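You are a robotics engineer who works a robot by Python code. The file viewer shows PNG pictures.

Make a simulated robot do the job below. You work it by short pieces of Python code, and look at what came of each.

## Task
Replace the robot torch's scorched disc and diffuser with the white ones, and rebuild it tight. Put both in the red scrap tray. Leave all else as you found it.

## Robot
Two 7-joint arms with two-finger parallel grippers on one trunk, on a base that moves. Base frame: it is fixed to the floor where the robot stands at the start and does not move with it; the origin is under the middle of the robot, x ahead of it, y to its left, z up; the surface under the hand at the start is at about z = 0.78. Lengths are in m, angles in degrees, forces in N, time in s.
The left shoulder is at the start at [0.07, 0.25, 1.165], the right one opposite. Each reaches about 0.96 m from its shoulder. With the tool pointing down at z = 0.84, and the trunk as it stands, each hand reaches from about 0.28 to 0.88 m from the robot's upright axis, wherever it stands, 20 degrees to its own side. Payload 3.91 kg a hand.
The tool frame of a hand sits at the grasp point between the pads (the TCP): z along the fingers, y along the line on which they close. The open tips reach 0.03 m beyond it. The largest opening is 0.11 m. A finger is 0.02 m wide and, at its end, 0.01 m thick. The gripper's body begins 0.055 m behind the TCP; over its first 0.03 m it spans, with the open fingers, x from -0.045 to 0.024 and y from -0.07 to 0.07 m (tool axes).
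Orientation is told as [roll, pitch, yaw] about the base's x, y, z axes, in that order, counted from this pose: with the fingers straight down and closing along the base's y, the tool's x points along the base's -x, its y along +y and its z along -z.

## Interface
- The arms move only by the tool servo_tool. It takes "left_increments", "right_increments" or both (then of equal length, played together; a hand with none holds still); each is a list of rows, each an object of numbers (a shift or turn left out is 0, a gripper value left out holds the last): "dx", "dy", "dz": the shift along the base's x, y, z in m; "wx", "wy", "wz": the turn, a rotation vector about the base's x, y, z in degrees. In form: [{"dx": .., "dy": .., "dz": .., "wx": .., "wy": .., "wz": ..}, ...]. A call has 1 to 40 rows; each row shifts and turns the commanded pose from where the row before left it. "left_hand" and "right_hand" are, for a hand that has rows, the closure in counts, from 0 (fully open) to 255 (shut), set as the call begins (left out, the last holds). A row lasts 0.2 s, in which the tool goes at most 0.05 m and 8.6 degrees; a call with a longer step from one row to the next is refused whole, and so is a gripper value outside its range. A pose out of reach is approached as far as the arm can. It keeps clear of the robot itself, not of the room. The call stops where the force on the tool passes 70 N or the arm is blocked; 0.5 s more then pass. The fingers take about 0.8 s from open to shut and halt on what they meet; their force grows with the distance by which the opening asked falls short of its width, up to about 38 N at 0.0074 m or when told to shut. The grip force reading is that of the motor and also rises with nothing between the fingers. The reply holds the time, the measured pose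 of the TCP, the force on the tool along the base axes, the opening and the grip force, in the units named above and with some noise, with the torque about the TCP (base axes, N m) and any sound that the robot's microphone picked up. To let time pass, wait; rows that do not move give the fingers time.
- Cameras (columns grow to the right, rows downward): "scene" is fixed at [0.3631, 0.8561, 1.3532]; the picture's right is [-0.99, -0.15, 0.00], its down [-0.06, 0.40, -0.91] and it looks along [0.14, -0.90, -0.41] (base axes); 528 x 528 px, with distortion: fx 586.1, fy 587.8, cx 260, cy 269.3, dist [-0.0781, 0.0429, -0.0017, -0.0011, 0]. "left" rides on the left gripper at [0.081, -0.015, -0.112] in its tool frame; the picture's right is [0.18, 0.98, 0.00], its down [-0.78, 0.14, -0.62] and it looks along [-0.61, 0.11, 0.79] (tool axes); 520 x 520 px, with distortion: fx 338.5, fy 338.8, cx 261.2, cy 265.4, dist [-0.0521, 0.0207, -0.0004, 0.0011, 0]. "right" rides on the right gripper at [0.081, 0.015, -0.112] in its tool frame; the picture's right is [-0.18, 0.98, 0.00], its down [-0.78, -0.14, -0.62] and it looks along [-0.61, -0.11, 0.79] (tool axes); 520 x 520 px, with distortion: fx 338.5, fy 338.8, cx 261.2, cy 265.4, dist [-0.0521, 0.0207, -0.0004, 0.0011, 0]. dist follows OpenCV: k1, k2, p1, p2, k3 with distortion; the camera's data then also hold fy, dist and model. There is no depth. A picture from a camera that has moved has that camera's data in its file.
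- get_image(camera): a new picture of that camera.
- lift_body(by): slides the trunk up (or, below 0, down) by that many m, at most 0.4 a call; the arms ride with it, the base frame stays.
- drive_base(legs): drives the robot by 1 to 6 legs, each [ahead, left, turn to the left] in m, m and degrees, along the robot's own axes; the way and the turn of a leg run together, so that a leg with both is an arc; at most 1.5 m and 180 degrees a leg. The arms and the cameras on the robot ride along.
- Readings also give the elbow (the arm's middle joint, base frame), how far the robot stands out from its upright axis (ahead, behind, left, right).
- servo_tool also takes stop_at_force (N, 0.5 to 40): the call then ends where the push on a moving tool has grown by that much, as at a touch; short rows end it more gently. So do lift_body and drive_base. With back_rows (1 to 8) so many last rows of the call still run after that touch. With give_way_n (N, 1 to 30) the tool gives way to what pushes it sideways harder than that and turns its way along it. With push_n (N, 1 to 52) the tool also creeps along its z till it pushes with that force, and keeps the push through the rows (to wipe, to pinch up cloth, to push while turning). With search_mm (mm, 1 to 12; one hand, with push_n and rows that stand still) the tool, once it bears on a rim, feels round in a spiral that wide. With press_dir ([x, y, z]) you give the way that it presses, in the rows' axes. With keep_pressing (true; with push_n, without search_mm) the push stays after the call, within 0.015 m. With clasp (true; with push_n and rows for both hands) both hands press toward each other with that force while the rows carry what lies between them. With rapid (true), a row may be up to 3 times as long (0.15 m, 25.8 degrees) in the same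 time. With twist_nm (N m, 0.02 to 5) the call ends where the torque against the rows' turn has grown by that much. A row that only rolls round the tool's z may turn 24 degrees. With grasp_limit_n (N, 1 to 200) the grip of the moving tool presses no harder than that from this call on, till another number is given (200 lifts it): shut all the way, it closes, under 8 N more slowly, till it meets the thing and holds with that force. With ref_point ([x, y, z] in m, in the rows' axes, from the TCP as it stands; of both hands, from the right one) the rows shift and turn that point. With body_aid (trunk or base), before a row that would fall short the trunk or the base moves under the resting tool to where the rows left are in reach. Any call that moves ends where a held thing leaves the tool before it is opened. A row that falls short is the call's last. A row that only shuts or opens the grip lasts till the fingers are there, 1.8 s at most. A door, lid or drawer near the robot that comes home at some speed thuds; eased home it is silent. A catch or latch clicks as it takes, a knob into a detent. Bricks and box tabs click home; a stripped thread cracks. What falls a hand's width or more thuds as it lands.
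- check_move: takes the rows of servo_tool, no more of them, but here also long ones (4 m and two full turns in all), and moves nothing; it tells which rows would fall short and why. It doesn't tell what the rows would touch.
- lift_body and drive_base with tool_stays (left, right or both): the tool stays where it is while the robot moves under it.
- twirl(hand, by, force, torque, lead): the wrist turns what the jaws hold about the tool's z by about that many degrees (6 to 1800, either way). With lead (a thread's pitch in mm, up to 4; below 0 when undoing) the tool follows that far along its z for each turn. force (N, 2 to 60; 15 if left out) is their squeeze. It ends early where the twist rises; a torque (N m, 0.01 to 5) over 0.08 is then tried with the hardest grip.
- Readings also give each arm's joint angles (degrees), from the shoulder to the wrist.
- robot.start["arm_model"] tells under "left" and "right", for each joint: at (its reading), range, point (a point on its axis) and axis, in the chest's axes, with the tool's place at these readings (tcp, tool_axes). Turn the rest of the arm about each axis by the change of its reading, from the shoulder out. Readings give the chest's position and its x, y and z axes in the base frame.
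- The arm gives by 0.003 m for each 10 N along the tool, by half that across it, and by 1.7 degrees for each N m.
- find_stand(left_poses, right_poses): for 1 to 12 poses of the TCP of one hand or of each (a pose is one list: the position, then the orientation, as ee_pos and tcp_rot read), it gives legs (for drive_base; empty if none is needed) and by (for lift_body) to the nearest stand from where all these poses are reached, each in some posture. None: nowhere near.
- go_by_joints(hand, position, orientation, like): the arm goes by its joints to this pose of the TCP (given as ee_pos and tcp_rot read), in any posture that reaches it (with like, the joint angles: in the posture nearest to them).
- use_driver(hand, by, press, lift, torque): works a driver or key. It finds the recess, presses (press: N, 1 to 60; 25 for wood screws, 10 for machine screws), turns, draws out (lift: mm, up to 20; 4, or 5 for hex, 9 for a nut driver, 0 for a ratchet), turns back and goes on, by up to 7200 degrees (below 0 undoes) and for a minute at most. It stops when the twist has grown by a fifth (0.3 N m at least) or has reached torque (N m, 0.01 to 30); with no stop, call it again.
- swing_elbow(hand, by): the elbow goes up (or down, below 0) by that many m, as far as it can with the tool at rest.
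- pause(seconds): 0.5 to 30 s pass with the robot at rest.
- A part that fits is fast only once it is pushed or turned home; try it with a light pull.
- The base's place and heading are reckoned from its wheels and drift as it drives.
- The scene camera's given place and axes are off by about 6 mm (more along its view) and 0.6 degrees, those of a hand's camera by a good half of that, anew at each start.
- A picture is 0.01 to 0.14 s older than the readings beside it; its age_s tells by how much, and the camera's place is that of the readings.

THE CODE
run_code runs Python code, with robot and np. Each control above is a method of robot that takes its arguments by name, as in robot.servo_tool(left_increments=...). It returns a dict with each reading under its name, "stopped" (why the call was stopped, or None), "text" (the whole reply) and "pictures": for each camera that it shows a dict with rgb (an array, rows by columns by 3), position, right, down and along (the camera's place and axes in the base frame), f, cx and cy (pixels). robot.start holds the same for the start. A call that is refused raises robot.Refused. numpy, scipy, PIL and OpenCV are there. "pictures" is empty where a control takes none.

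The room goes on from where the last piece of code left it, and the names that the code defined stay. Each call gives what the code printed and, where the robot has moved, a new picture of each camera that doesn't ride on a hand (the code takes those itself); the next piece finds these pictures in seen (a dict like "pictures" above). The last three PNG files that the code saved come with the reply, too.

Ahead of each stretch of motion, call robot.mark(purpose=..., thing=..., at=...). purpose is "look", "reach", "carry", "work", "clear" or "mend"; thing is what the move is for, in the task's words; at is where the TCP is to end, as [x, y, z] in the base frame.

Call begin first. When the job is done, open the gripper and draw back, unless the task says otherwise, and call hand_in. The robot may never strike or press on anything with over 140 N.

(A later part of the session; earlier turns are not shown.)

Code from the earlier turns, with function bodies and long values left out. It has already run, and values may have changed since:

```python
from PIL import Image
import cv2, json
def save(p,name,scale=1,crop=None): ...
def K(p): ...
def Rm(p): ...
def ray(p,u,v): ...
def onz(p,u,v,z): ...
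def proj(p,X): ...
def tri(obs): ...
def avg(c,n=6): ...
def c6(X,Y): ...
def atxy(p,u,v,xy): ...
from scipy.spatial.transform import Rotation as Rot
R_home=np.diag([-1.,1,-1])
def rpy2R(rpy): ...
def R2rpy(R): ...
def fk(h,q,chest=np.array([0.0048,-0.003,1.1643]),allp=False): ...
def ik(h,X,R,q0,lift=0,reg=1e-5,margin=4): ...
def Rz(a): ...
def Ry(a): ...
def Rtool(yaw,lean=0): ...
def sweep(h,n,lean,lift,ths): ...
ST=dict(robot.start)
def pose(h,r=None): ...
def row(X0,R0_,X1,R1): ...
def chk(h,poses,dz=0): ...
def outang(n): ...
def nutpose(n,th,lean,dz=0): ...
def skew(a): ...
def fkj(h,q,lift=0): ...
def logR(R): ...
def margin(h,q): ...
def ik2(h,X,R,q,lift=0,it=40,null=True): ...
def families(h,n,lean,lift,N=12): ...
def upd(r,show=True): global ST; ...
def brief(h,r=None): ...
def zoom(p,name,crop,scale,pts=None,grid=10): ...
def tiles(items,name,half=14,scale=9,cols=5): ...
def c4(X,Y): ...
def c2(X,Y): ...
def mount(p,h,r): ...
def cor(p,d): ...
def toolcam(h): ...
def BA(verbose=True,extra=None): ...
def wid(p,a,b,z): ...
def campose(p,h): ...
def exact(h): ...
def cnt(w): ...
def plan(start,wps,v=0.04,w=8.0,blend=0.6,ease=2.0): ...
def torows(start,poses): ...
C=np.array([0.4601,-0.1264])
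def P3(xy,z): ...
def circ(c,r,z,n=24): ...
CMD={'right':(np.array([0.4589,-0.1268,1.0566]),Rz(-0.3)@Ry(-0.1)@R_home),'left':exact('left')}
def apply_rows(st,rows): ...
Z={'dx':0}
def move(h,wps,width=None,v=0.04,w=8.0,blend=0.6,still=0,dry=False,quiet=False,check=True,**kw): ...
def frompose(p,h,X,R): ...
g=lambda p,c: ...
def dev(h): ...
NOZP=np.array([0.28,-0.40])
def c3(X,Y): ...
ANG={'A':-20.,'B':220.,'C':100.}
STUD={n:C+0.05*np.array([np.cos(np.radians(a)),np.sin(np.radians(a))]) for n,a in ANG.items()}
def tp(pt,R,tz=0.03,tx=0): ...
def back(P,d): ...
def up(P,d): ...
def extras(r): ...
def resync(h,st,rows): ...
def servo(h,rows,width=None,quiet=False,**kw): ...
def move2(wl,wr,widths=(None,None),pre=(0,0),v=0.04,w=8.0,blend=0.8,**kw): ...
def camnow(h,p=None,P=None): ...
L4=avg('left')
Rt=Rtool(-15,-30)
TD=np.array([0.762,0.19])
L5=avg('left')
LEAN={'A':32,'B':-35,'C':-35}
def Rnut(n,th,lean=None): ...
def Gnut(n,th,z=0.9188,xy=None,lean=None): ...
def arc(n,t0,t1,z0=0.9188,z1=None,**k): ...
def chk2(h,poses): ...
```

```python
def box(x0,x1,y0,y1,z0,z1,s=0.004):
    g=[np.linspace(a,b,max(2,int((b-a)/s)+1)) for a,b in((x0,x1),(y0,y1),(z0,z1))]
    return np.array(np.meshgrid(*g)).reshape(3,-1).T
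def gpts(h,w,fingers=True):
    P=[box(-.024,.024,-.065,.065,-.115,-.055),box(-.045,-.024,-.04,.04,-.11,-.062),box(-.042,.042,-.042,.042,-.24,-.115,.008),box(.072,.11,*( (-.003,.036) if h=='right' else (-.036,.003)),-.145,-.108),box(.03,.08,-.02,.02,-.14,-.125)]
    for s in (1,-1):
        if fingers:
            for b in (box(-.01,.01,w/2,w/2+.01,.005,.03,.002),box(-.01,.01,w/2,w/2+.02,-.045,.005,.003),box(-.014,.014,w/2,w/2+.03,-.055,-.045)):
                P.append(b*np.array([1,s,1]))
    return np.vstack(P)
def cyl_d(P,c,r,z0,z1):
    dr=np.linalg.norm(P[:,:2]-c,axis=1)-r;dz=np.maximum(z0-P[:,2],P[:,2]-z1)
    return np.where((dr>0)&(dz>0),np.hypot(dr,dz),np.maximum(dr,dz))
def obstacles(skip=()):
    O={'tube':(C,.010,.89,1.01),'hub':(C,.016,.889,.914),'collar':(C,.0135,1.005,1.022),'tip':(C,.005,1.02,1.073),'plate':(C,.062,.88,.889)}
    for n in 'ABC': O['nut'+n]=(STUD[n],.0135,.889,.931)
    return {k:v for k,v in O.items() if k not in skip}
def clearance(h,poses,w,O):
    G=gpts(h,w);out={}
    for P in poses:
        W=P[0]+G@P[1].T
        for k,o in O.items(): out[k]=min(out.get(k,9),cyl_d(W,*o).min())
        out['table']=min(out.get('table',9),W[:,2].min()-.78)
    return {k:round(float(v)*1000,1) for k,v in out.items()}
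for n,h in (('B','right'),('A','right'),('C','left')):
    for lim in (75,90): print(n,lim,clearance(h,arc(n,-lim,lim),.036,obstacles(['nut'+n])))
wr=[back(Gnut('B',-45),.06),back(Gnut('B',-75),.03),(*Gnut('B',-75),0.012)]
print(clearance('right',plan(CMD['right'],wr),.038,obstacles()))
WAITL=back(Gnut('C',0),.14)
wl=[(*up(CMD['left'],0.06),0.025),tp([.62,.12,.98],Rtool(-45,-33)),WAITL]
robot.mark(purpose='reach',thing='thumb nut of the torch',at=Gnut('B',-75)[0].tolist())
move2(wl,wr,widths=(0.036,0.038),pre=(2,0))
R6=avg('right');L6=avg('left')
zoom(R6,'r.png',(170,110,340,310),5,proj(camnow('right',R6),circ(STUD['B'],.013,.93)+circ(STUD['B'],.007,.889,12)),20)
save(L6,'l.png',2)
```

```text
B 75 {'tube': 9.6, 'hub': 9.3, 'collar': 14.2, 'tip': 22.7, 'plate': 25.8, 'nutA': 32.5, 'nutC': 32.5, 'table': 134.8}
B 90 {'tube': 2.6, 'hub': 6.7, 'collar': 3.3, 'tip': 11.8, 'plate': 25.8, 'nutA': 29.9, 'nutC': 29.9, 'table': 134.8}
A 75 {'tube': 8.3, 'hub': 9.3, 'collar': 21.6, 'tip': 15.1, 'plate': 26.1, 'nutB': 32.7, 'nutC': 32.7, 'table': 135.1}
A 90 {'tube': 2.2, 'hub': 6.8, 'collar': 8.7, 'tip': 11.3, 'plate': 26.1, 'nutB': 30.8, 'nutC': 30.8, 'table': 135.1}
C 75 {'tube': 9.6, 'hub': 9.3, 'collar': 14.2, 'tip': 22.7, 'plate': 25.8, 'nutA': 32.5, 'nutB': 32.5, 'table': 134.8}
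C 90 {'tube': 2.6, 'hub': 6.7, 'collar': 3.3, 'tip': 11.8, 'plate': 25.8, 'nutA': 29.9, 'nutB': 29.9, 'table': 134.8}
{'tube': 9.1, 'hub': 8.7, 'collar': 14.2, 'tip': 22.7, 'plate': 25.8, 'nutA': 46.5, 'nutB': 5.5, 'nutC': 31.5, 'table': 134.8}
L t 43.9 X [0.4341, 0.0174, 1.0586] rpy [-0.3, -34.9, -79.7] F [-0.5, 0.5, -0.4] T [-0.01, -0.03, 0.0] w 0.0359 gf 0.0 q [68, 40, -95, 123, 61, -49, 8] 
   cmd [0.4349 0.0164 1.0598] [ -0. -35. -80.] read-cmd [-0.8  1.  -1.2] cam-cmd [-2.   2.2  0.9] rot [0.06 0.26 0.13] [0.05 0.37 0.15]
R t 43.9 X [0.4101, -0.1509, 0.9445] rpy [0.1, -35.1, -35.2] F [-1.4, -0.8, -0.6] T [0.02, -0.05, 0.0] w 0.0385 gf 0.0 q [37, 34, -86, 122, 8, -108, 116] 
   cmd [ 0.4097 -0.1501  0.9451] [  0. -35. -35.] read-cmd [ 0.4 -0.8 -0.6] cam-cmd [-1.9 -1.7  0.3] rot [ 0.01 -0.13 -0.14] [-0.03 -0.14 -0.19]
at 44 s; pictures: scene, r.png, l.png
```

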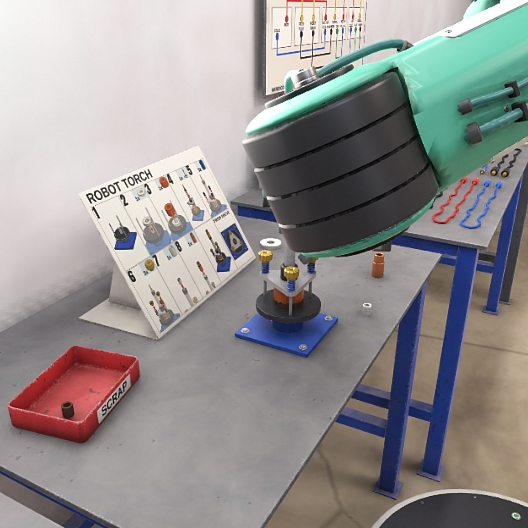

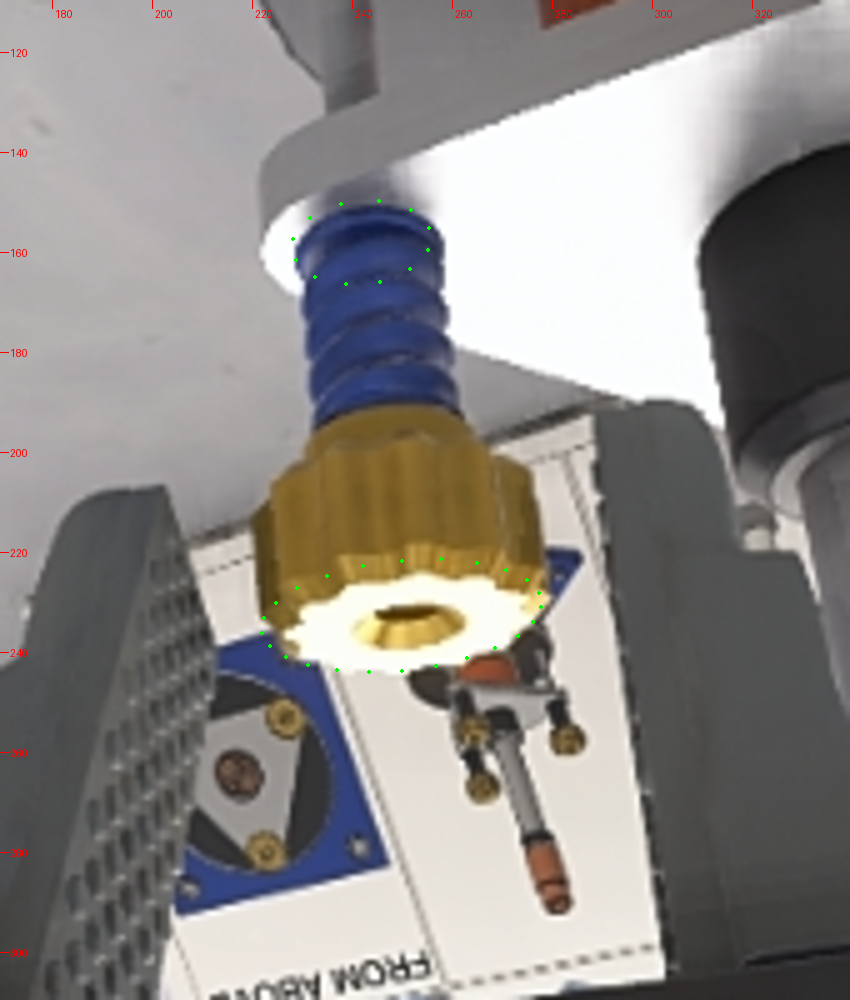

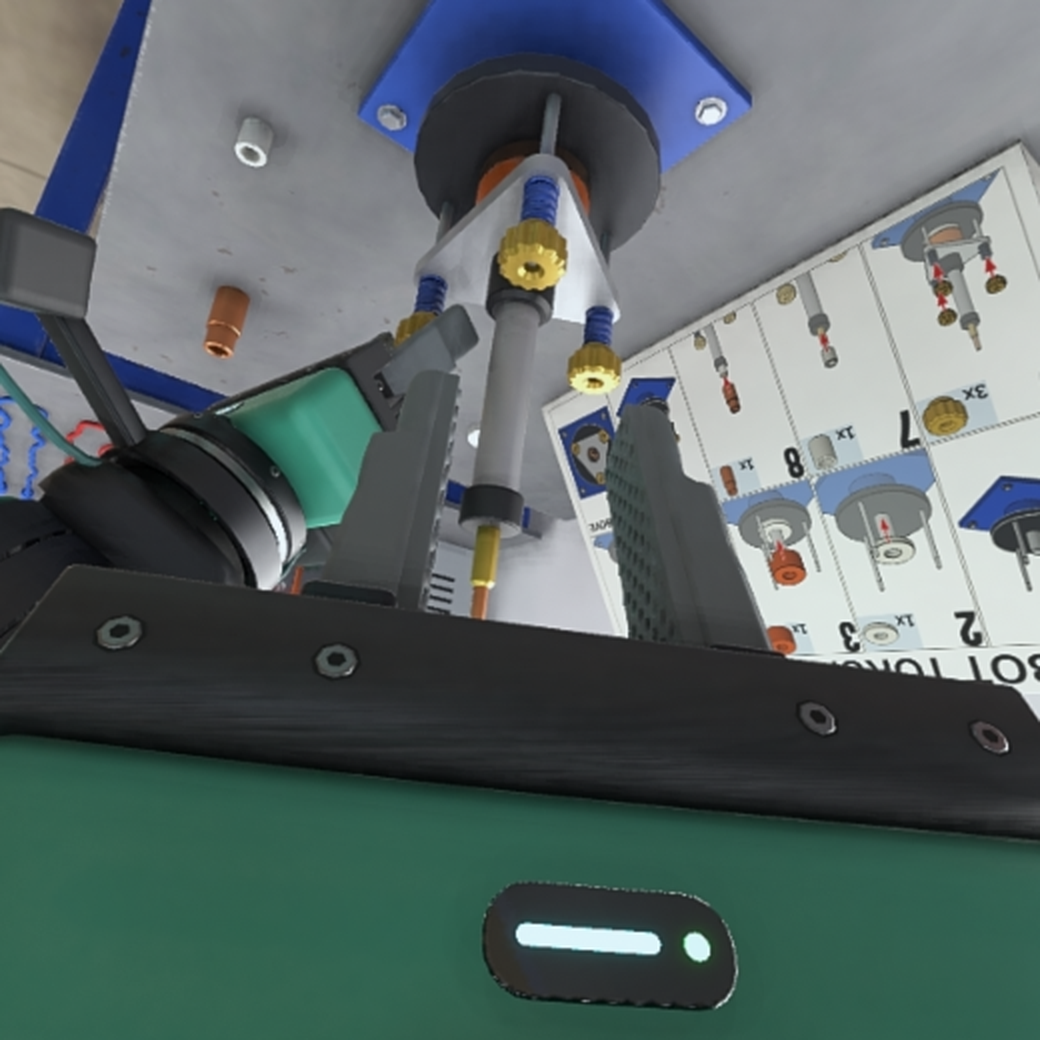

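```python
def wrench(h,xy):
    F=np.array(ST[h+'_contact_force']);T=np.array(ST[h+'_ft_torque']);r=CMD[h][0]-P3(xy,0.924)
    return F,T+np.cross(r,F)
def rep(h,n,tag=''):
    F,T=wrench(h,STUD[n]);X,R=pose(h)
    print(tag,'t',ST['t'],'F',F,'Tnut',T.round(2),'w',ST[h+'_gripper_width'],'gf',ST[h+'_finger_force'],'dX',((X-CMD[h][0])*1e3).round(1),'dR',Rot.from_matrix(R@CMD[h][1].T).as_rotvec(degrees=True).round(1),'q',np.round(ST[h+'_joint angles']).astype(int).tolist())
def go(h,poses,width=None,still=0,**kw):
    return servo(h,torows(CMD[h],poses)+[Z]*still,width,quiet=True,**kw)
robot.mark(purpose='work',thing='thumb nut of the torch',at=Gnut('B',75)[0].tolist())
servo('right',[Z]*3,width=0,quiet=True,grasp_limit_n=200);rep('right','B','grip')
go('right',[Gnut('B',-73),Gnut('B',-71)],twist_nm=0.9);rep('right','B',-71)
go('right',[Gnut('B',t) for t in(-68,-64,-60,-55)],twist_nm=0.9);rep('right','B',-55)
R7=avg('right')
zoom(R7,'r.png',(170,110,340,310),5,None,20)
```

```text
grip t 44.9 F [-0.6  0.   0.6] Tnut [ 0.08  0.   -0.  ] w 0.0248 gf 38.0 dX [ 0.3  0.1 -0.3] dR [ 0.2 -0.  -0.2] q [37, 34, -86, 122, 8, -108, 116]
-71 t 45.6 F [ 0.3  2.1 -1.1] Tnut [-0.08 -0.03 -0.37] w 0.0248 gf 38.0 dX [-0.4 -0.6 -1.3] dR [ 0.1 -0.1 -0.9] q [37, 35, -86, 122, 7, -106, 114]
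-55 t 46.7 F [3.2 1.4 0.3] Tnut [-0.03  0.06 -0.18] w 0.0248 gf 37.9 dX [0.6 0.4 0.5] dR [ 0.2 -0.  -0.6] q [40, 40, -92, 126, 5, -94, 104]
at 47 s; pictures: scene, r.png
```

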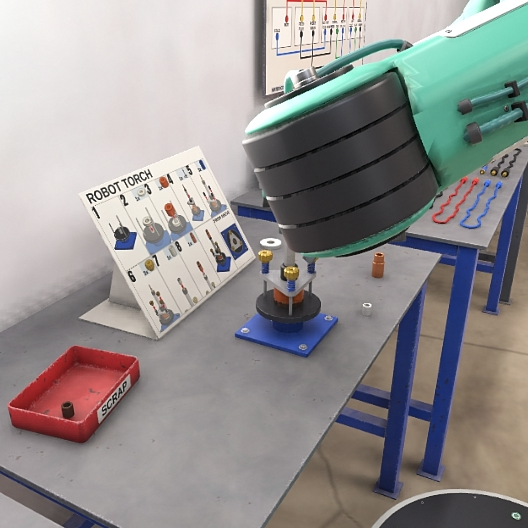

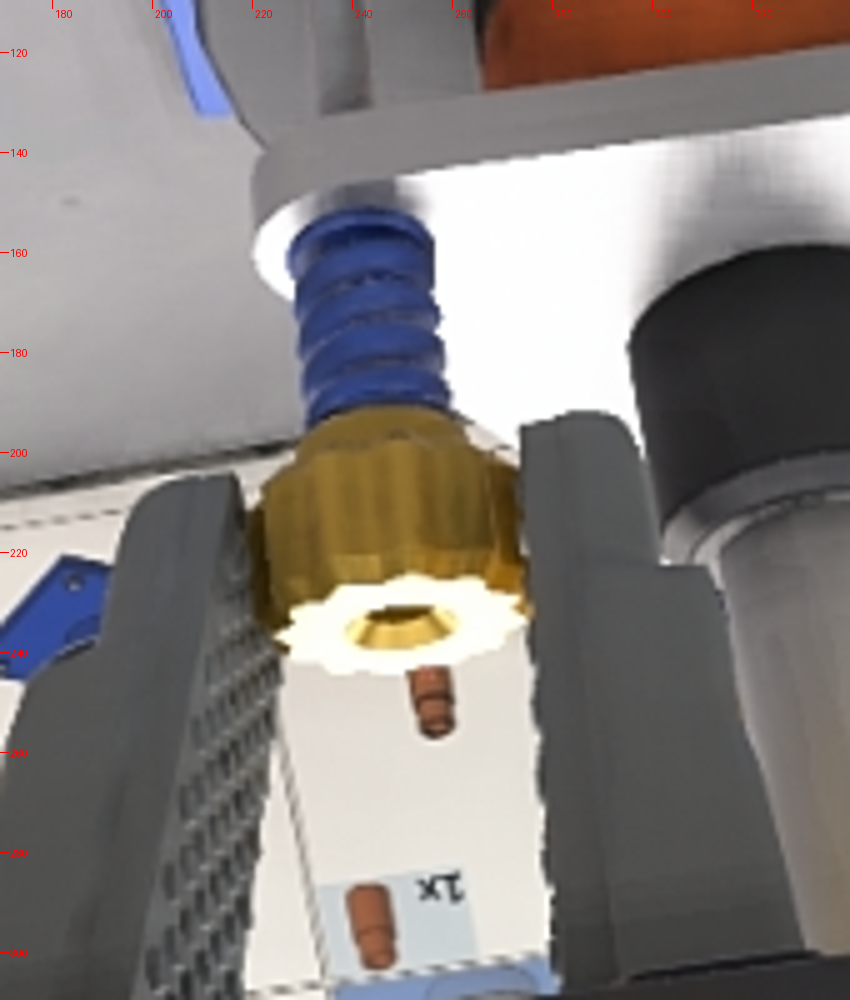

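```python
def ease_angles(t0,t1,w=8.4):
    L=abs(t1-t0);e=2.0;T=L/w;e=min(e,T);n=int(np.ceil(T+e));t=np.arange(1,n+1)*(T+e)/n;Tt=T+e
    s=np.where(t<e,t*t/(2*e),np.where(t>Tt-e,T-(Tt-t)**2/(2*e),t-e/2))/T
    return t0+(t1-t0)*s,s
def turn(h,n,t0,t1,z0,z1,width=None,pre=0,still=0,w=8.4,**kw):
    a,s=ease_angles(t0,t1,w)
    rows=[Z]*pre+torows(CMD[h],[Gnut(n,t,z0+(z1-z0)*f) for t,f in zip(a,s)])+[Z]*still
    return servo(h,rows,width,quiet=True,**kw)
turn('right','B',-55,10,.9188,.9190,twist_nm=0.9);rep('right','B',10)
turn('right','B',10,75,.9190,.9193,still=3,twist_nm=0.9);rep('right','B',75)
R8=avg('right');L8=avg('left')
zoom(R8,'r.png',(170,110,340,310),5,None,20)
zoom(L8,'l.png',(170,70,340,230),5,None,20)
```

```text
10 t 49.1 F [ 0.1  1.7 -0.4] Tnut [ 0.01 -0.1  -0.01] w 0.0241 gf 37.7 dX [-2.2  1.1 -0.2] dR [ 0.3  0.2 -0.1] q [61, 57, -111, 125, 19, -37, 49]
75 t 52.0 F [0.3 2.2 3.1] Tnut [-0.15  0.02  0.03] w 0.0241 gf 38.2 dX [-1.   0.8 -0.4] dR [-0.1  0.3 -0.3] q [80, 48, -123, 107, 112, -37, -78]
at 52 s; pictures: scene, r.png, l.png
```

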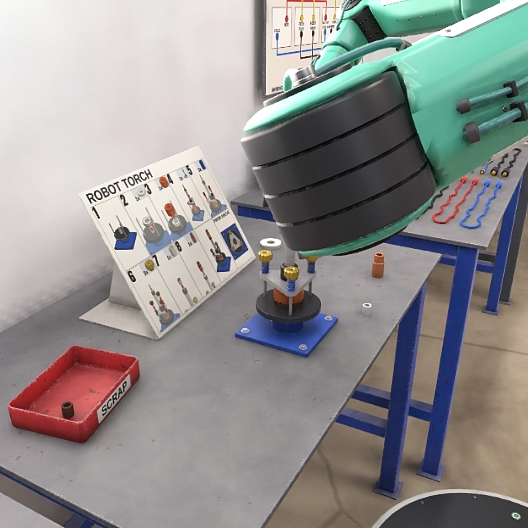

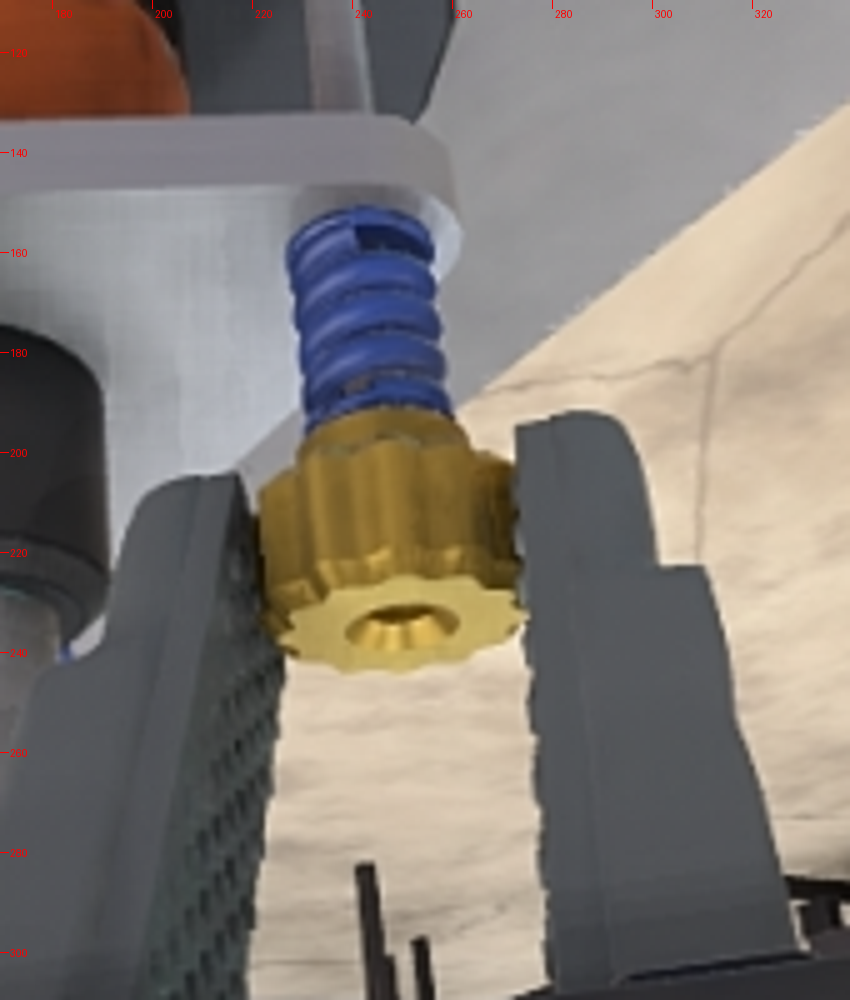

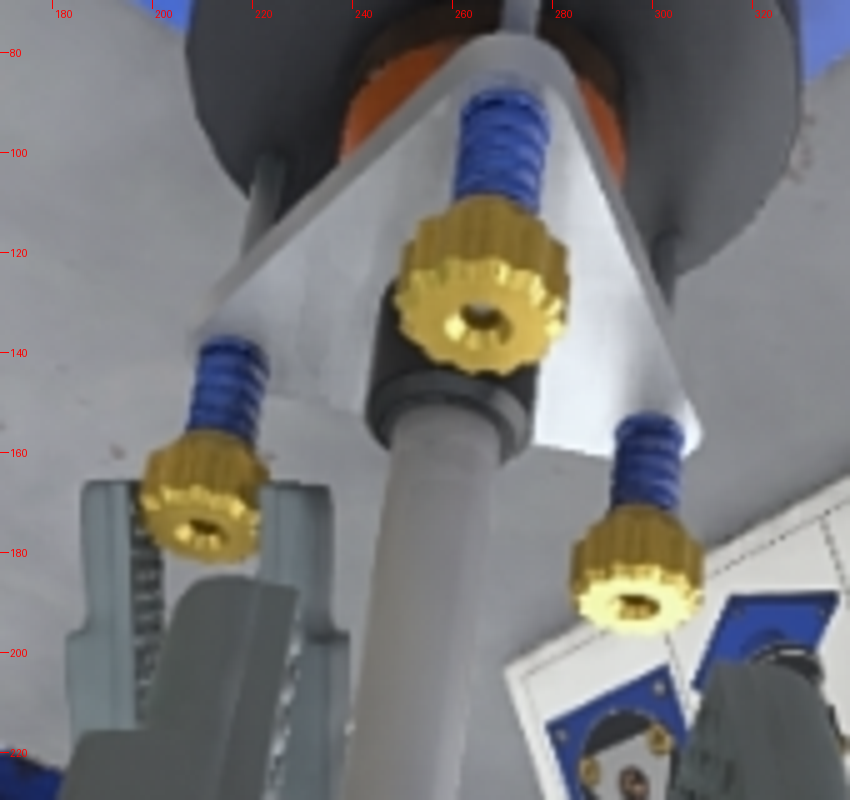

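```python
PITCH=0.002
NS={n:{'turned':0.,'z':0.9188} for n in 'ABC'}
NS['B']['turned']=150.
def zn(n): return NS[n]['z']+PITCH*NS[n]['turned']/360
def undo_stroke(h,n,lo=-75,hi=75,first=False,pull=0.0013):
    z=zn(n)
    if not first:
        zc=(CMD[h][0]+CMD[h][1]@np.array([-0.003*np.sign(LEAN[n]),0,.03]))[2]
        turn(h,n,hi,lo,zc,z,width=0.035,pre=1)
    servo(h,[Z]*2,width=0,quiet=True,grasp_limit_n=200);rep(h,n,' grip')
    NS[n]['turned']+=hi-lo
    r=turn(h,n,lo,hi,z,zn(n)+pull,still=3,twist_nm=0.9);rep(h,n,'end %d'%NS[n]['turned'])
    return r
def shot(h,crop=(190,120,320,270),scale=4):
    p=avg(h,3);return p,zoom(p,None,crop,scale,None,20)
def sheet(ims,name):
    M=Image.new('RGB',(sum(i.width for i in ims),max(i.height for i in ims)));x=0
    for i in ims: M.paste(i,(x,0));x+=i.width
    M.save(name)
undo_stroke('right','B')
p,im=shot('right');sheet([zoom(R8,None,(190,120,320,270),4,None,20),im],'r.png')
```

```text
grip t 57.5 F [-1.5 -0.2 -0.3] Tnut [-0.03 -0.02  0.01] w 0.0255 gf 38.0 dX [-0.3  0.6 -0.8] dR [ 0.1  0.3 -0.4] q [25, 32, -72, 122, 0, -108, 104]
end 300 t 62.2 F [ 0.4  1.4 -2.4] Tnut [-0.03  0.06  0.06] w 0.0244 gf 38.3 dX [-0.4 -0.2 -3.5] dR [ 0.   0.4 -0.3] q [75, 50, -117, 107, 108, -41, -77]
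at 62 s; pictures: scene, r.png
```

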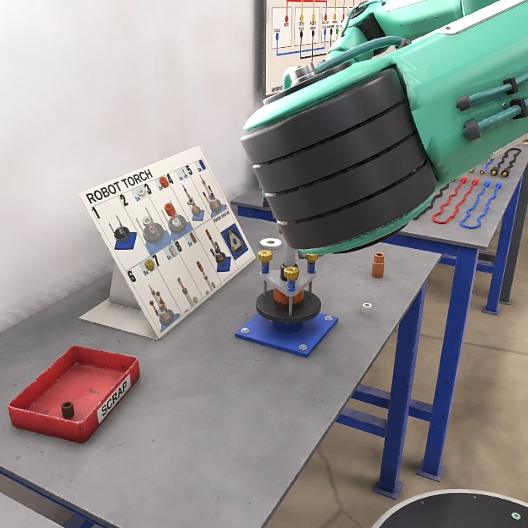

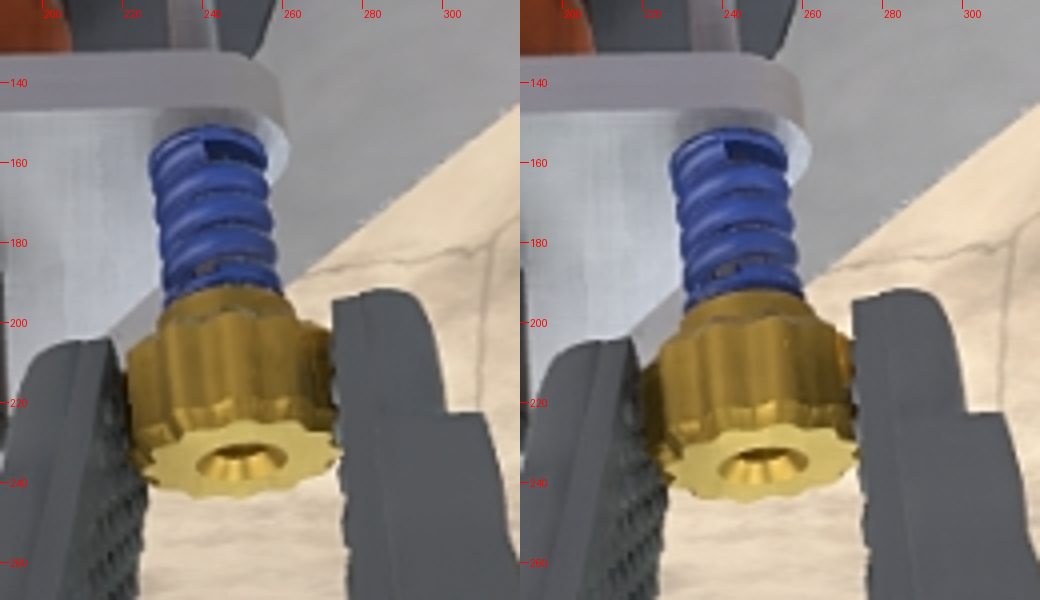

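```python
PITCH=0.001
def tshift(p0,p1,c,m=12):
    a=p0['rgb'][c[1]:c[3],c[0]:c[2]].astype(np.float32);b=p1['rgb'][c[1]-m:c[3]+m,c[0]-m:c[2]+m].astype(np.float32)
    s=cv2.matchTemplate(b,a,cv2.TM_CCOEFF_NORMED);j,i=np.unravel_index(s.argmax(),s.shape)
    def sub(l,c_,r): 
        d=l-2*c_+r;return 0 if d==0 else 0.5*(l-r)/d
    dx=i-m+(sub(*s[j,i-1:i+2]) if 0<i<2*m else 0);dy=j-m+(sub(*s[j-1:j+2,i]) if 0<j<2*m else 0)
    return np.round([dx,dy,s.max()],2)
ims=[]
for k in range(4):
    r=undo_stroke('right','B',pull=0.0025)
    p,im=shot('right',(200,120,300,260),3);ims.append(im)
    print('   plate',tshift(R8,p,(215,125,268,178)),'nut',tshift(R8,p,(234,228,266,242)))
    if r['stopped'] or ST['right_contact_force'][2]>-2.5: break
sheet(ims,'r.png')
```

```text
grip t 67.9 F [ 0.9 -0.1  0.6] Tnut [ 0.04  0.03 -0.01] w 0.0257 gf 38.6 dX [-1.2 -0.1 -0.4] dR [ 0.2  0.2 -0.4] q [26, 32, -73, 122, 0, -108, 105]
end 450 t 72.6 F [ -1.6   1.2 -10.1] Tnut [-0.02  0.08 -0.01] w 0.0259 gf 37.8 dX [-0.3  1.2 -4. ] dR [-0.1  0.1 -0.3] q [76, 50, -117, 107, 107, -40, -76]
   plate [ 0.12 -0.97  0.99] nut [-0.21  0.56  0.9 ]
 grip t 78.8 F [0.4 0.6 0.2] Tnut [ 0.04  0.03 -0.01] w 0.026 gf 37.8 dX [0.1 0.2 1.6] dR [ 0.1  0.  -0.4] q [27, 32, -75, 122, 1, -109, 107]
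end 600 t 83.5 F [ 0.4  3.5 -7.3] Tnut [-0.06  0.1  -0.02] w 0.0254 gf 37.9 dX [-0.5  1.9 -2.5] dR [-0.   0.1 -0.4] q [76, 50, -117, 108, 108, -40, -76]
   plate [-0.48 -4.13  0.97] nut [-0.27 -1.9   0.95]
 grip t 89.4 F [0.9 0.3 1.7] Tnut [-0.01  0.05  0.02] w 0.0243 gf 38.0 dX [-0.   0.9  2.1] dR [ 0.2 -0.1 -0.4] q [28, 32, -75, 122, 1, -109, 107]
end 750 t 94.1 F [-0.5  1.  -6.5] Tnut [ 0.03  0.19 -0.05] w 0.0242 gf 37.7 dX [-2.   1.  -0.1] dR [-0.1  0.2 -0.4] q [76, 50, -116, 108, 107, -41, -75]
   plate [-0.61 -6.9   0.97] nut [-0.3  -4.73  0.91]
 grip t 100.1 F [-0.4  0.4  0. ] Tnut [ 0.02 -0.05  0.04] w 0.0259 gf 38.4 dX [-0.4  0.7  1.9] dR [ 0.2  0.1 -0.2] q [28, 33, -76, 123, 2, -110, 107]
end 900 t 104.8 F [-0.2  1.2 -8.4] Tnut [-0.02 -0.03  0.02] w 0.0258 gf 38.0 dX [-0.  -0.2  0.1] dR [-0.3  0.2 -0.3] q [75, 50, -116, 108, 107, -41, -75]
   plate [-0.69 -8.17  0.97] nut [-0.5 -5.7  0.9]
at 105 s; pictures: scene, r.png
```

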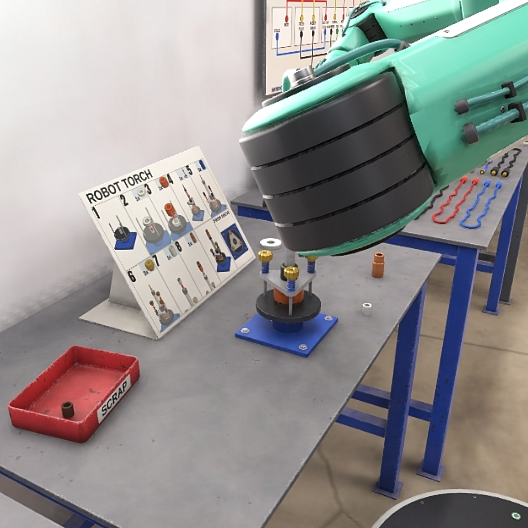

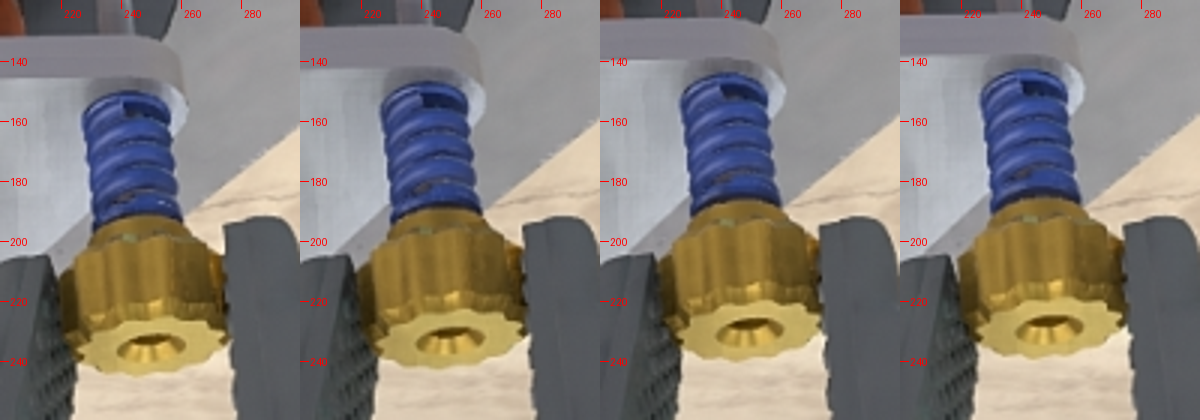

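```python
def sync(h,gain=0.5,xy=0.25):
    """pull my record of the commanded pose toward the measured one (free or unloaded tool only)"""
    X=0.6*pose(h)[0]+0.4*exact(h)[0];d=X-CMD[h][0]
    CMD[h]=(CMD[h][0]+d*np.array([xy,xy,gain]),CMD[h][1]);return d
def ptof(h,n): return CMD[h][0]+CMD[h][1]@np.array([-0.003*np.sign(LEAN[n]),0,.03])
def undo_stroke(h,n,lo=-75,hi=75,first=False,pull=0.002):
    z=zn(n)
    if not first:
        turn(h,n,hi,lo,ptof(h,n)[2],z,width=0.035,pre=1)
        d=sync(h)
    else: d=np.zeros(3)
    servo(h,torows(CMD[h],[Gnut(n,lo,z)])+[Z],width=0,quiet=True,grasp_limit_n=200);print('sync',(d*1e3).round(1),end='');rep(h,n,' grip')
    NS[n]['turned']+=hi-lo
    r=turn(h,n,lo,hi,z,zn(n)+pull,still=2,twist_nm=0.9);rep(h,n,'end %d'%NS[n]['turned'])
    return r
CMD['right']=(CMD['right'][0]+np.array([0,0,.002]),CMD['right'][1])
ims=[]
for k in range(4):
    r=undo_stroke('right','B')
    p,im=shot('right',(200,120,300,260),3);ims.append(im)
    print('   plate',tshift(R8,p,(215,125,268,178),16),'nut',tshift(R8,p,(234,228,266,242)))
    if r['stopped'] or ST['right_contact_force'][2]>-2.0: break
sheet(ims,'r.png')
```

```text
sync [-0.2  0.4  0.8] grip t 110.7 F [-0.2 -0.9  1.2] Tnut [ 0.01  0.02 -0.03] w 0.0256 gf 38.2 dX [-0.2  0.3  0.1] dR [ 0.2  0.3 -0.4] q [28, 32, -75, 122, 2, -109, 107]
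end 1050 t 115.2 F [ 0.4  4.9 -1.3] Tnut [-0.17  0.18 -0.03] w 0.0256 gf 38.0 dX [-0.6 -0.1 -2.2] dR [ 0.2  0.2 -0.5] q [75, 50, -116, 108, 108, -41, -76]
   plate [-0.53 -6.01  0.97] nut [-0.03 -1.52  0.88]
at 115 s; pictures: scene, r.png
```

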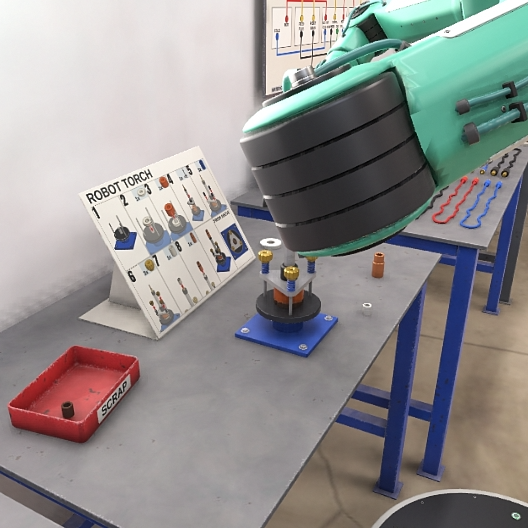

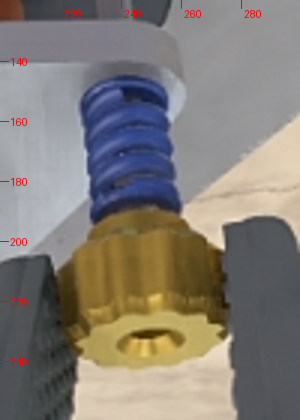

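```python
servo('right',[{'dz':.001}]*2+[Z]*2,quiet=True);rep('right','B')
p,im=shot('right',(200,120,300,260),5);im.save('r.png')
print('   plate',tshift(R8,p,(215,125,268,178),16),'nut',tshift(R8,p,(234,228,266,242)))
```

```text
t 116.1 F [ 2.4  4.7 -4.8] Tnut [-0.1   0.24 -0.02] w 0.0256 gf 37.9 dX [-0.6 -0.1 -4.2] dR [ 0.3  0.1 -0.6] q [75, 50, -116, 108, 107, -41, -76]
   plate [-0.45 -6.02  0.97] nut [-0.03 -1.53  0.88]
at 116 s; pictures: scene, r.png
```

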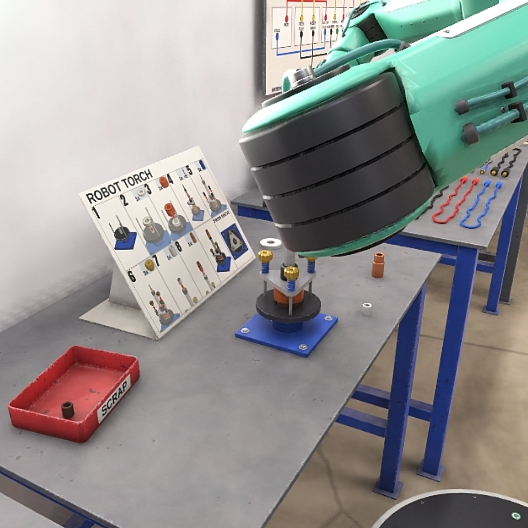

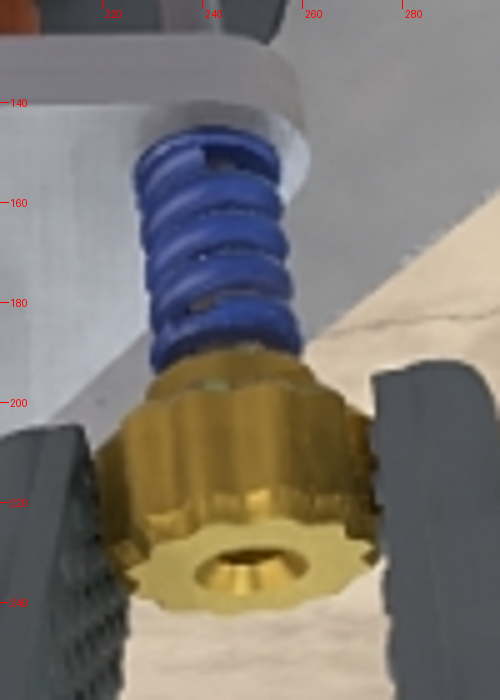

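```python
def run_undo(h,n,N,ref=None,**k):
    ims=[]
    for i in range(N):
        r=undo_stroke(h,n,**k)
        p,im=shot(h,(200,120,300,260) if h=='right' else (220,120,320,260),3);ims.append(im)
        if ref is not None: print('   plate',tshift(ref,p,(215,125,268,178),24),'nut',tshift(ref,p,(234,228,266,242)))
        if r['stopped'] or ST[h+'_contact_force'][2]>-2.0: break
    sheet(ims[-5:],'r.png')
run_undo('right','B',5,R8,pull=0.003)
```

```text
sync [-1.6 -1.1  0.5] grip t 122.5 F [-0.3 -0.9  0.1] Tnut [ 0.07 -0.02  0.01] w 0.0241 gf 38.0 dX [-0.6 -0.  -1.6] dR [ 0.2  0.1 -0. ] q [28, 32, -75, 122, 2, -109, 107]
end 1200 t 126.9 F [-1.5  1.   0.8] Tnut [ 0.    0.   -0.01] w 0.0241 gf 38.1 dX [-0.8  1.6 -1.4] dR [-0.   0.3 -0.2] q [75, 50, -116, 108, 107, -42, -76]
   plate [-0.51 -8.67  0.96] nut [-0.47 -0.31  0.92]
at 127 s; pictures: scene, r.png
```

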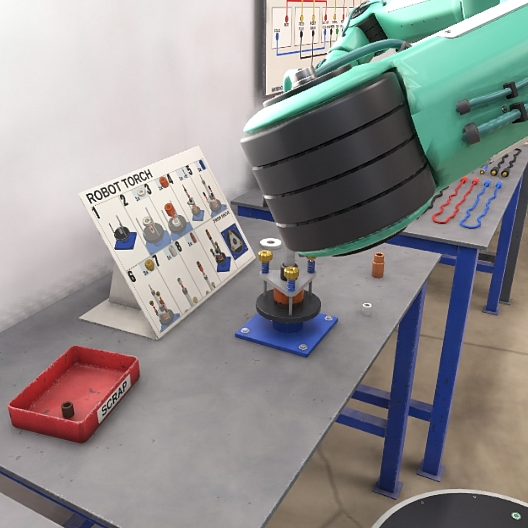

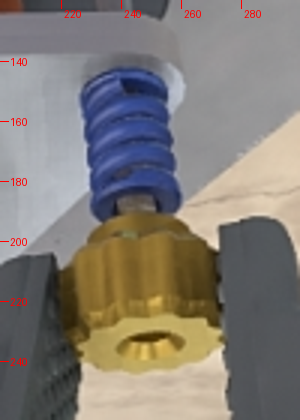

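```python
FREE={'nutB':dict(P=CMD['right'],pic=avg('right'),read=pose('right'))}
PARK={}
def touch(h,dist=0.02,f=2.5,step=0.002):
    r=servo(h,[{'dz':-step}]*int(round(dist/step)),quiet=True,stop_at_force=f);brief(h,{**ST,'stopped':None});return r
def extras(r):
    ex=[l[:170] for l in r['text'].split('\n') if not any(l.startswith(k) for k in ('t:','left_','right_','trunk','robot x','stands','chest','right joints allow','left joints allow'))]
    if ex: print('  >>',ex)
xy=np.array([0.385,-0.275])
robot.mark(purpose='carry',thing='thumb nut of the torch',at=Gnut('B',75,.787,xy)[0].tolist())
move('right',[(*up(CMD['right'],0.012),0.008),(*up(CMD['right'],0.035),0.015),Gnut('B',70,.94,[.40,-.245]),Gnut('B',65,.86,xy),(*Gnut('B',65,.797,xy),0.022)],v=0.035)
touch('right')
p,im=shot('right',(170,120,340,280),5);im.save('r.png');print(ptof('right','B'),tshift(FREE['nutB']['pic'],p,(234,205,266,242)))
```

```text
R t 130.2 X [0.3888, -0.2889, 0.8229] rpy [0.4, -34.9, 104.7] F [-0.4, -0.2, -0.9] T [-0.03, 0.01, 0.01] w 0.0241 gf 37.9 q [59, 58, -116, 95, 117, -32, -98] 
   cmd [ 0.3888 -0.2892  0.8233] [  0. -35. 105.] read-cmd [-0.   0.3 -0.4] cam-cmd [-0.6  0.1 -0.3] rot [-0.18  0.29 -0.07] [-0.18  0.29 -0.04]
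  >> ["stopped in row 7 (right hand): the force on the tool changed by as much as was asked; the commanded pose now lies on the row's line, as far along as the tool got"]
R t 132.0 X [0.3887, -0.2892, 0.8115] rpy [0.5, -35.0, 104.7] F [-0.5, -0.2, 0.6] T [-0.01, 0.03, 0.0] w 0.0241 gf 37.7 q [58, 57, -115, 93, 118, -32, -99] 
[ 0.385  -0.275   0.7858] [ 0.28 -0.13  0.88]
at 132 s; pictures: scene, r.png
```

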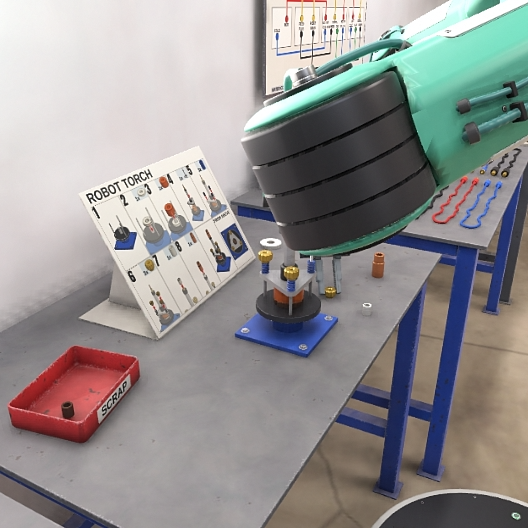

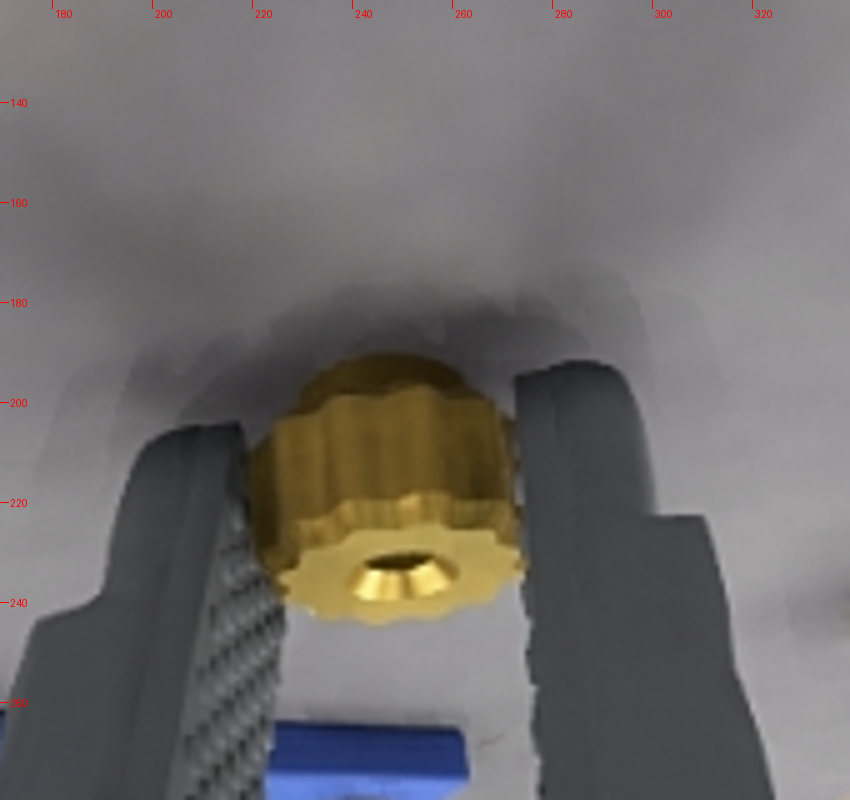

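```python
PARK['nutB']=dict(P=CMD['right'],xy=xy,pic=p,read=pose('right'))
def Rl(yaw,phi,al):
    """tool rolled to yaw, its top leaning by al toward the azimuth phi"""
    return Rz(phi)@Ry(al)@Rz(-phi)@Rz(yaw)@R_home
def via(keys,n=6):
    """keys: (tip point, yaw, phi, lean) -> dense waypoints"""
    out=[]
    for a,b in zip(keys[:-1],keys[1:]):
        for f in np.linspace(0,1,n+1)[1:]:
            pt=(1-f)*np.array(a[0])+f*np.array(b[0]);ang=[(1-f)*x+f*y for x,y in zip(a[1:4],b[1:4])]
            out.append(tp(pt,Rl(*ang))+tuple(b[4:]))
    return out
def tipof(P): return P[0]+0.03*P[1][:,2]
OB={'nozzle':(NOZP,.013,.78,.836),'wdiff':(np.array([.308,-.211]),.009,.78,.80),'pnutB':(xy,.013,.78,.80)}
GA=Gnut('A',-75)
wr=[(*up(CMD['right'],0.03),0.015)]+via([(tipof(up(CMD['right'],0.03)),105,-75,35),([.43,-.28,.93],40,-82,30),([.49,-.22,.99],-60,-92,30),(tipof(back(GA,.035)),-95,-95,32)])+[(*GA,0.012)]
pl=plan(CMD['right'],wr);print(len(pl),clearance('right',pl,.038,{**obstacles(),**OB}))
print(chk2('right',pl))
print(chk2('right',pl[2::3]+arc('A',-75,75)[::2]+arc('A',75,-75)[::2]))
```

```text
32 {'tube': 7.8, 'hub': 8.6, 'collar': 21.6, 'tip': 33.5, 'plate': 26.1, 'nutA': 5.5, 'nutB': 31.7, 'nutC': 46.2, 'nozzle': 62.0, 'wdiff': 67.7, 'pnutB': 6.0, 'table': 5.4}
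every row is in reach
every row is in reach
at 132 s; pictures: scene
```

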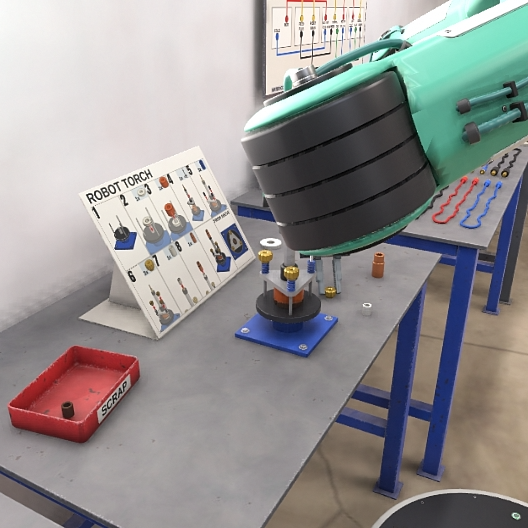

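```python
robot.mark(purpose='reach',thing='second thumb nut of the torch',at=GA[0].tolist())
servo('right',[Z]*2+torows(CMD['right'],pl),width=0.038);dev('right')
R9=avg('right');L9=avg('left')
zoom(R9,'r.png',(170,110,340,310),5,proj(camnow('right',R9),circ(STUD['A'],.013,.9305)+circ(STUD['A'],.002,.927,6)),20)
zoom(L9,'l.png',(170,70,360,240),5,None,20)
```

```text
R t 139.9 X [0.5065, -0.1565, 0.9465] rpy [-0.2, 32.0, -95.2] F [0.0, 0.3, -0.7] T [0.01, -0.01, 0.01] w 0.0381 gf 0.1 q [84, 44, -126, 104, 96, -24, 144] 
   cmd [ 0.5059 -0.1568  0.9458] [  0.  32. -95.] read-cmd [0.6 0.3 0.7] cam-cmd [-0.7 -0.2  0.8] rot [ 0.02  0.17 -0.09] [ 0.07  0.14 -0.04]
at 140 s; pictures: scene, r.png, l.png
```

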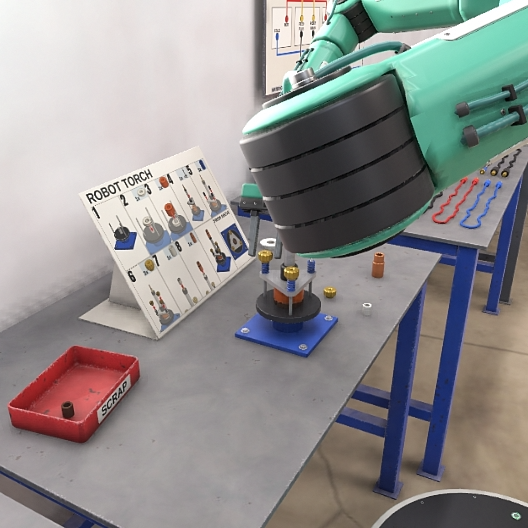

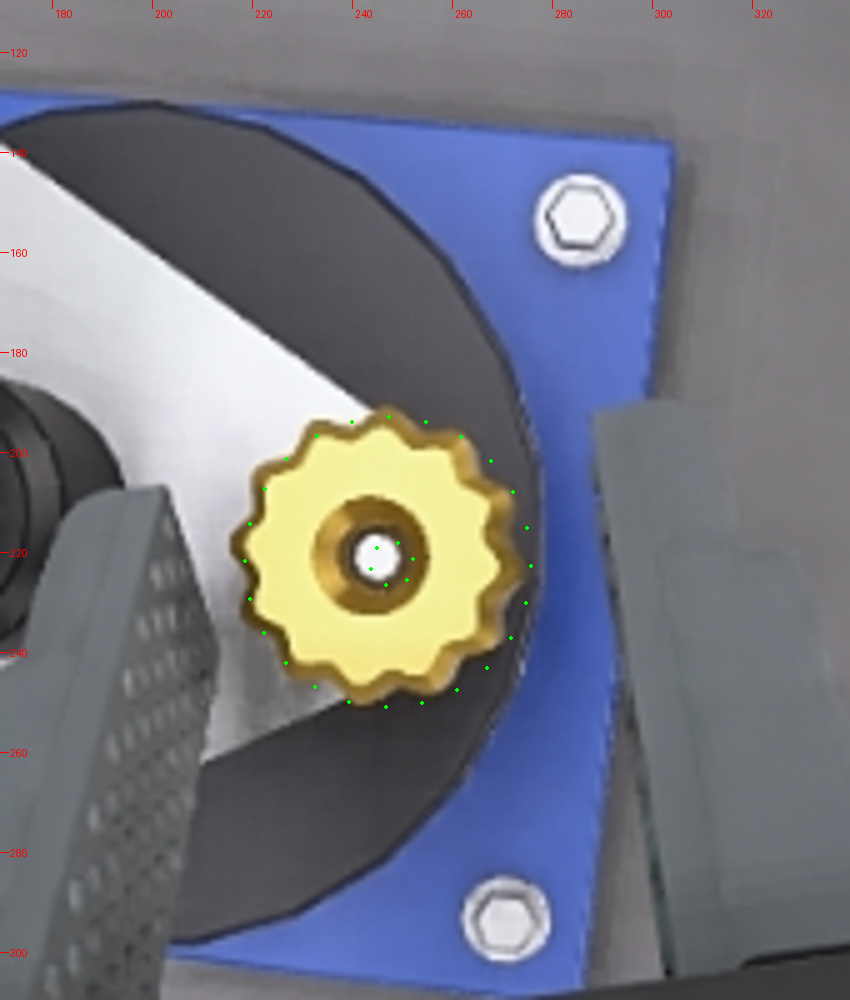

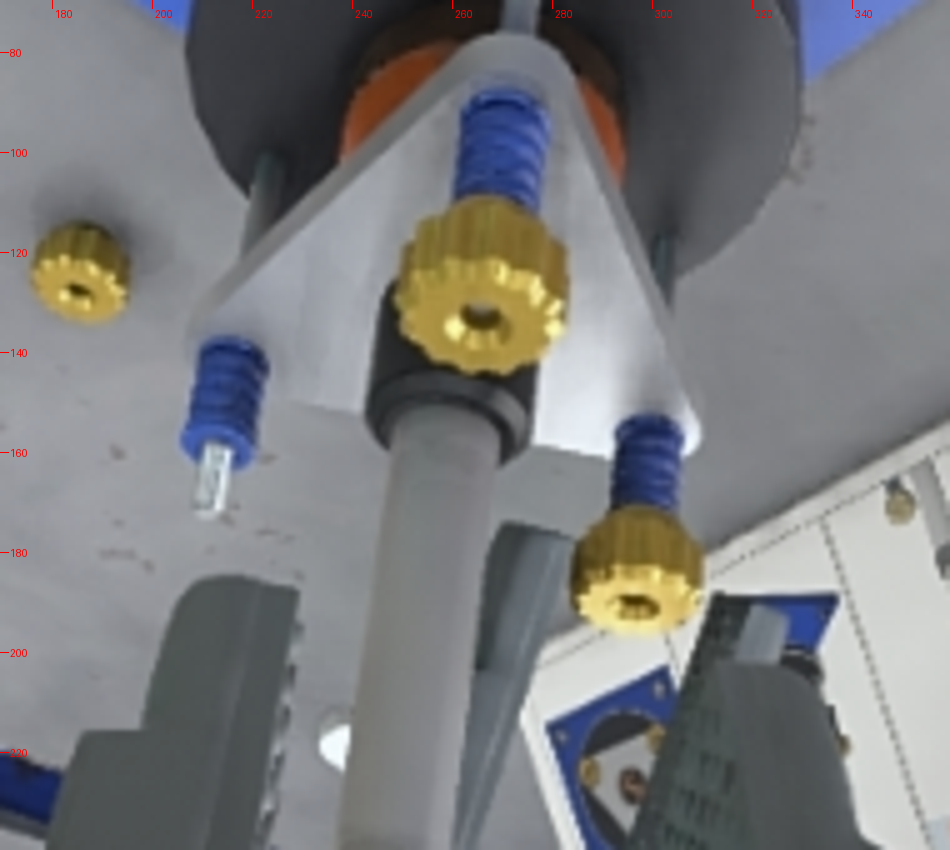

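```python
STUD0={k:v.copy() for k,v in STUD.items()}
a=onz(camnow('right',R9),243.9,220.6,0.9305);print(a)
STUD['A']=a[:2]
def undo_stroke(h,n,lo=-80,hi=80,first=False,pull=0.003):
    z=zn(n)
    if not first:
        turn(h,n,hi,lo,ptof(h,n)[2],z,width=0.035,pre=1)
        d=sync(h,0.5,0.15)
    else: d=np.zeros(3)
    servo(h,torows(CMD[h],[Gnut(n,lo,z)])+[Z],width=0,quiet=True,grasp_limit_n=200);print('sync',(d*1e3).round(1),end='');rep(h,n,' grip')
    NS[n]['turned']+=hi-lo
    r=turn(h,n,lo,hi,z,zn(n)+pull,still=2 if pull>0.001 else 0,twist_nm=0.9);rep(h,n,'end %d'%NS[n]['turned'])
    return r
robot.mark(purpose='work',thing='second thumb nut of the torch',at=Gnut('A',80)[0].tolist())
undo_stroke('right','A',lo=-75,first=True,pull=0.0003)
R10=avg('right');L10=avg('left')
zoom(R10,'r.png',(170,110,340,310),5,proj(camnow('right',R10),circ(STUD['A'],.013,.9305)+circ(STUD['A'],.002,.927,6)),20)
save(L10,'l.png',2)
```

```text
[ 0.5059 -0.1425  0.9305]
sync [0. 0. 0.] grip t 140.5 F [ 0.6 -3.1  0.3] Tnut [0.03 0.02 0.09] w 0.0249 gf 37.7 dX [ 0.1 -1.   1.1] dR [ 0.   0.3 -0.1] q [83, 44, -126, 104, 96, -23, 144]
end 155 t 144.9 F [ 0.3 -5.   2.7] Tnut [ 0.2  -0.1  -0.02] w 0.0242 gf 37.7 dX [0.4 0.3 1.1] dR [-0.3 -0.1 -0.3] q [83, 14, -123, 84, 93, -86, 12]
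at 145 s; pictures: scene, r.png, l.png
```

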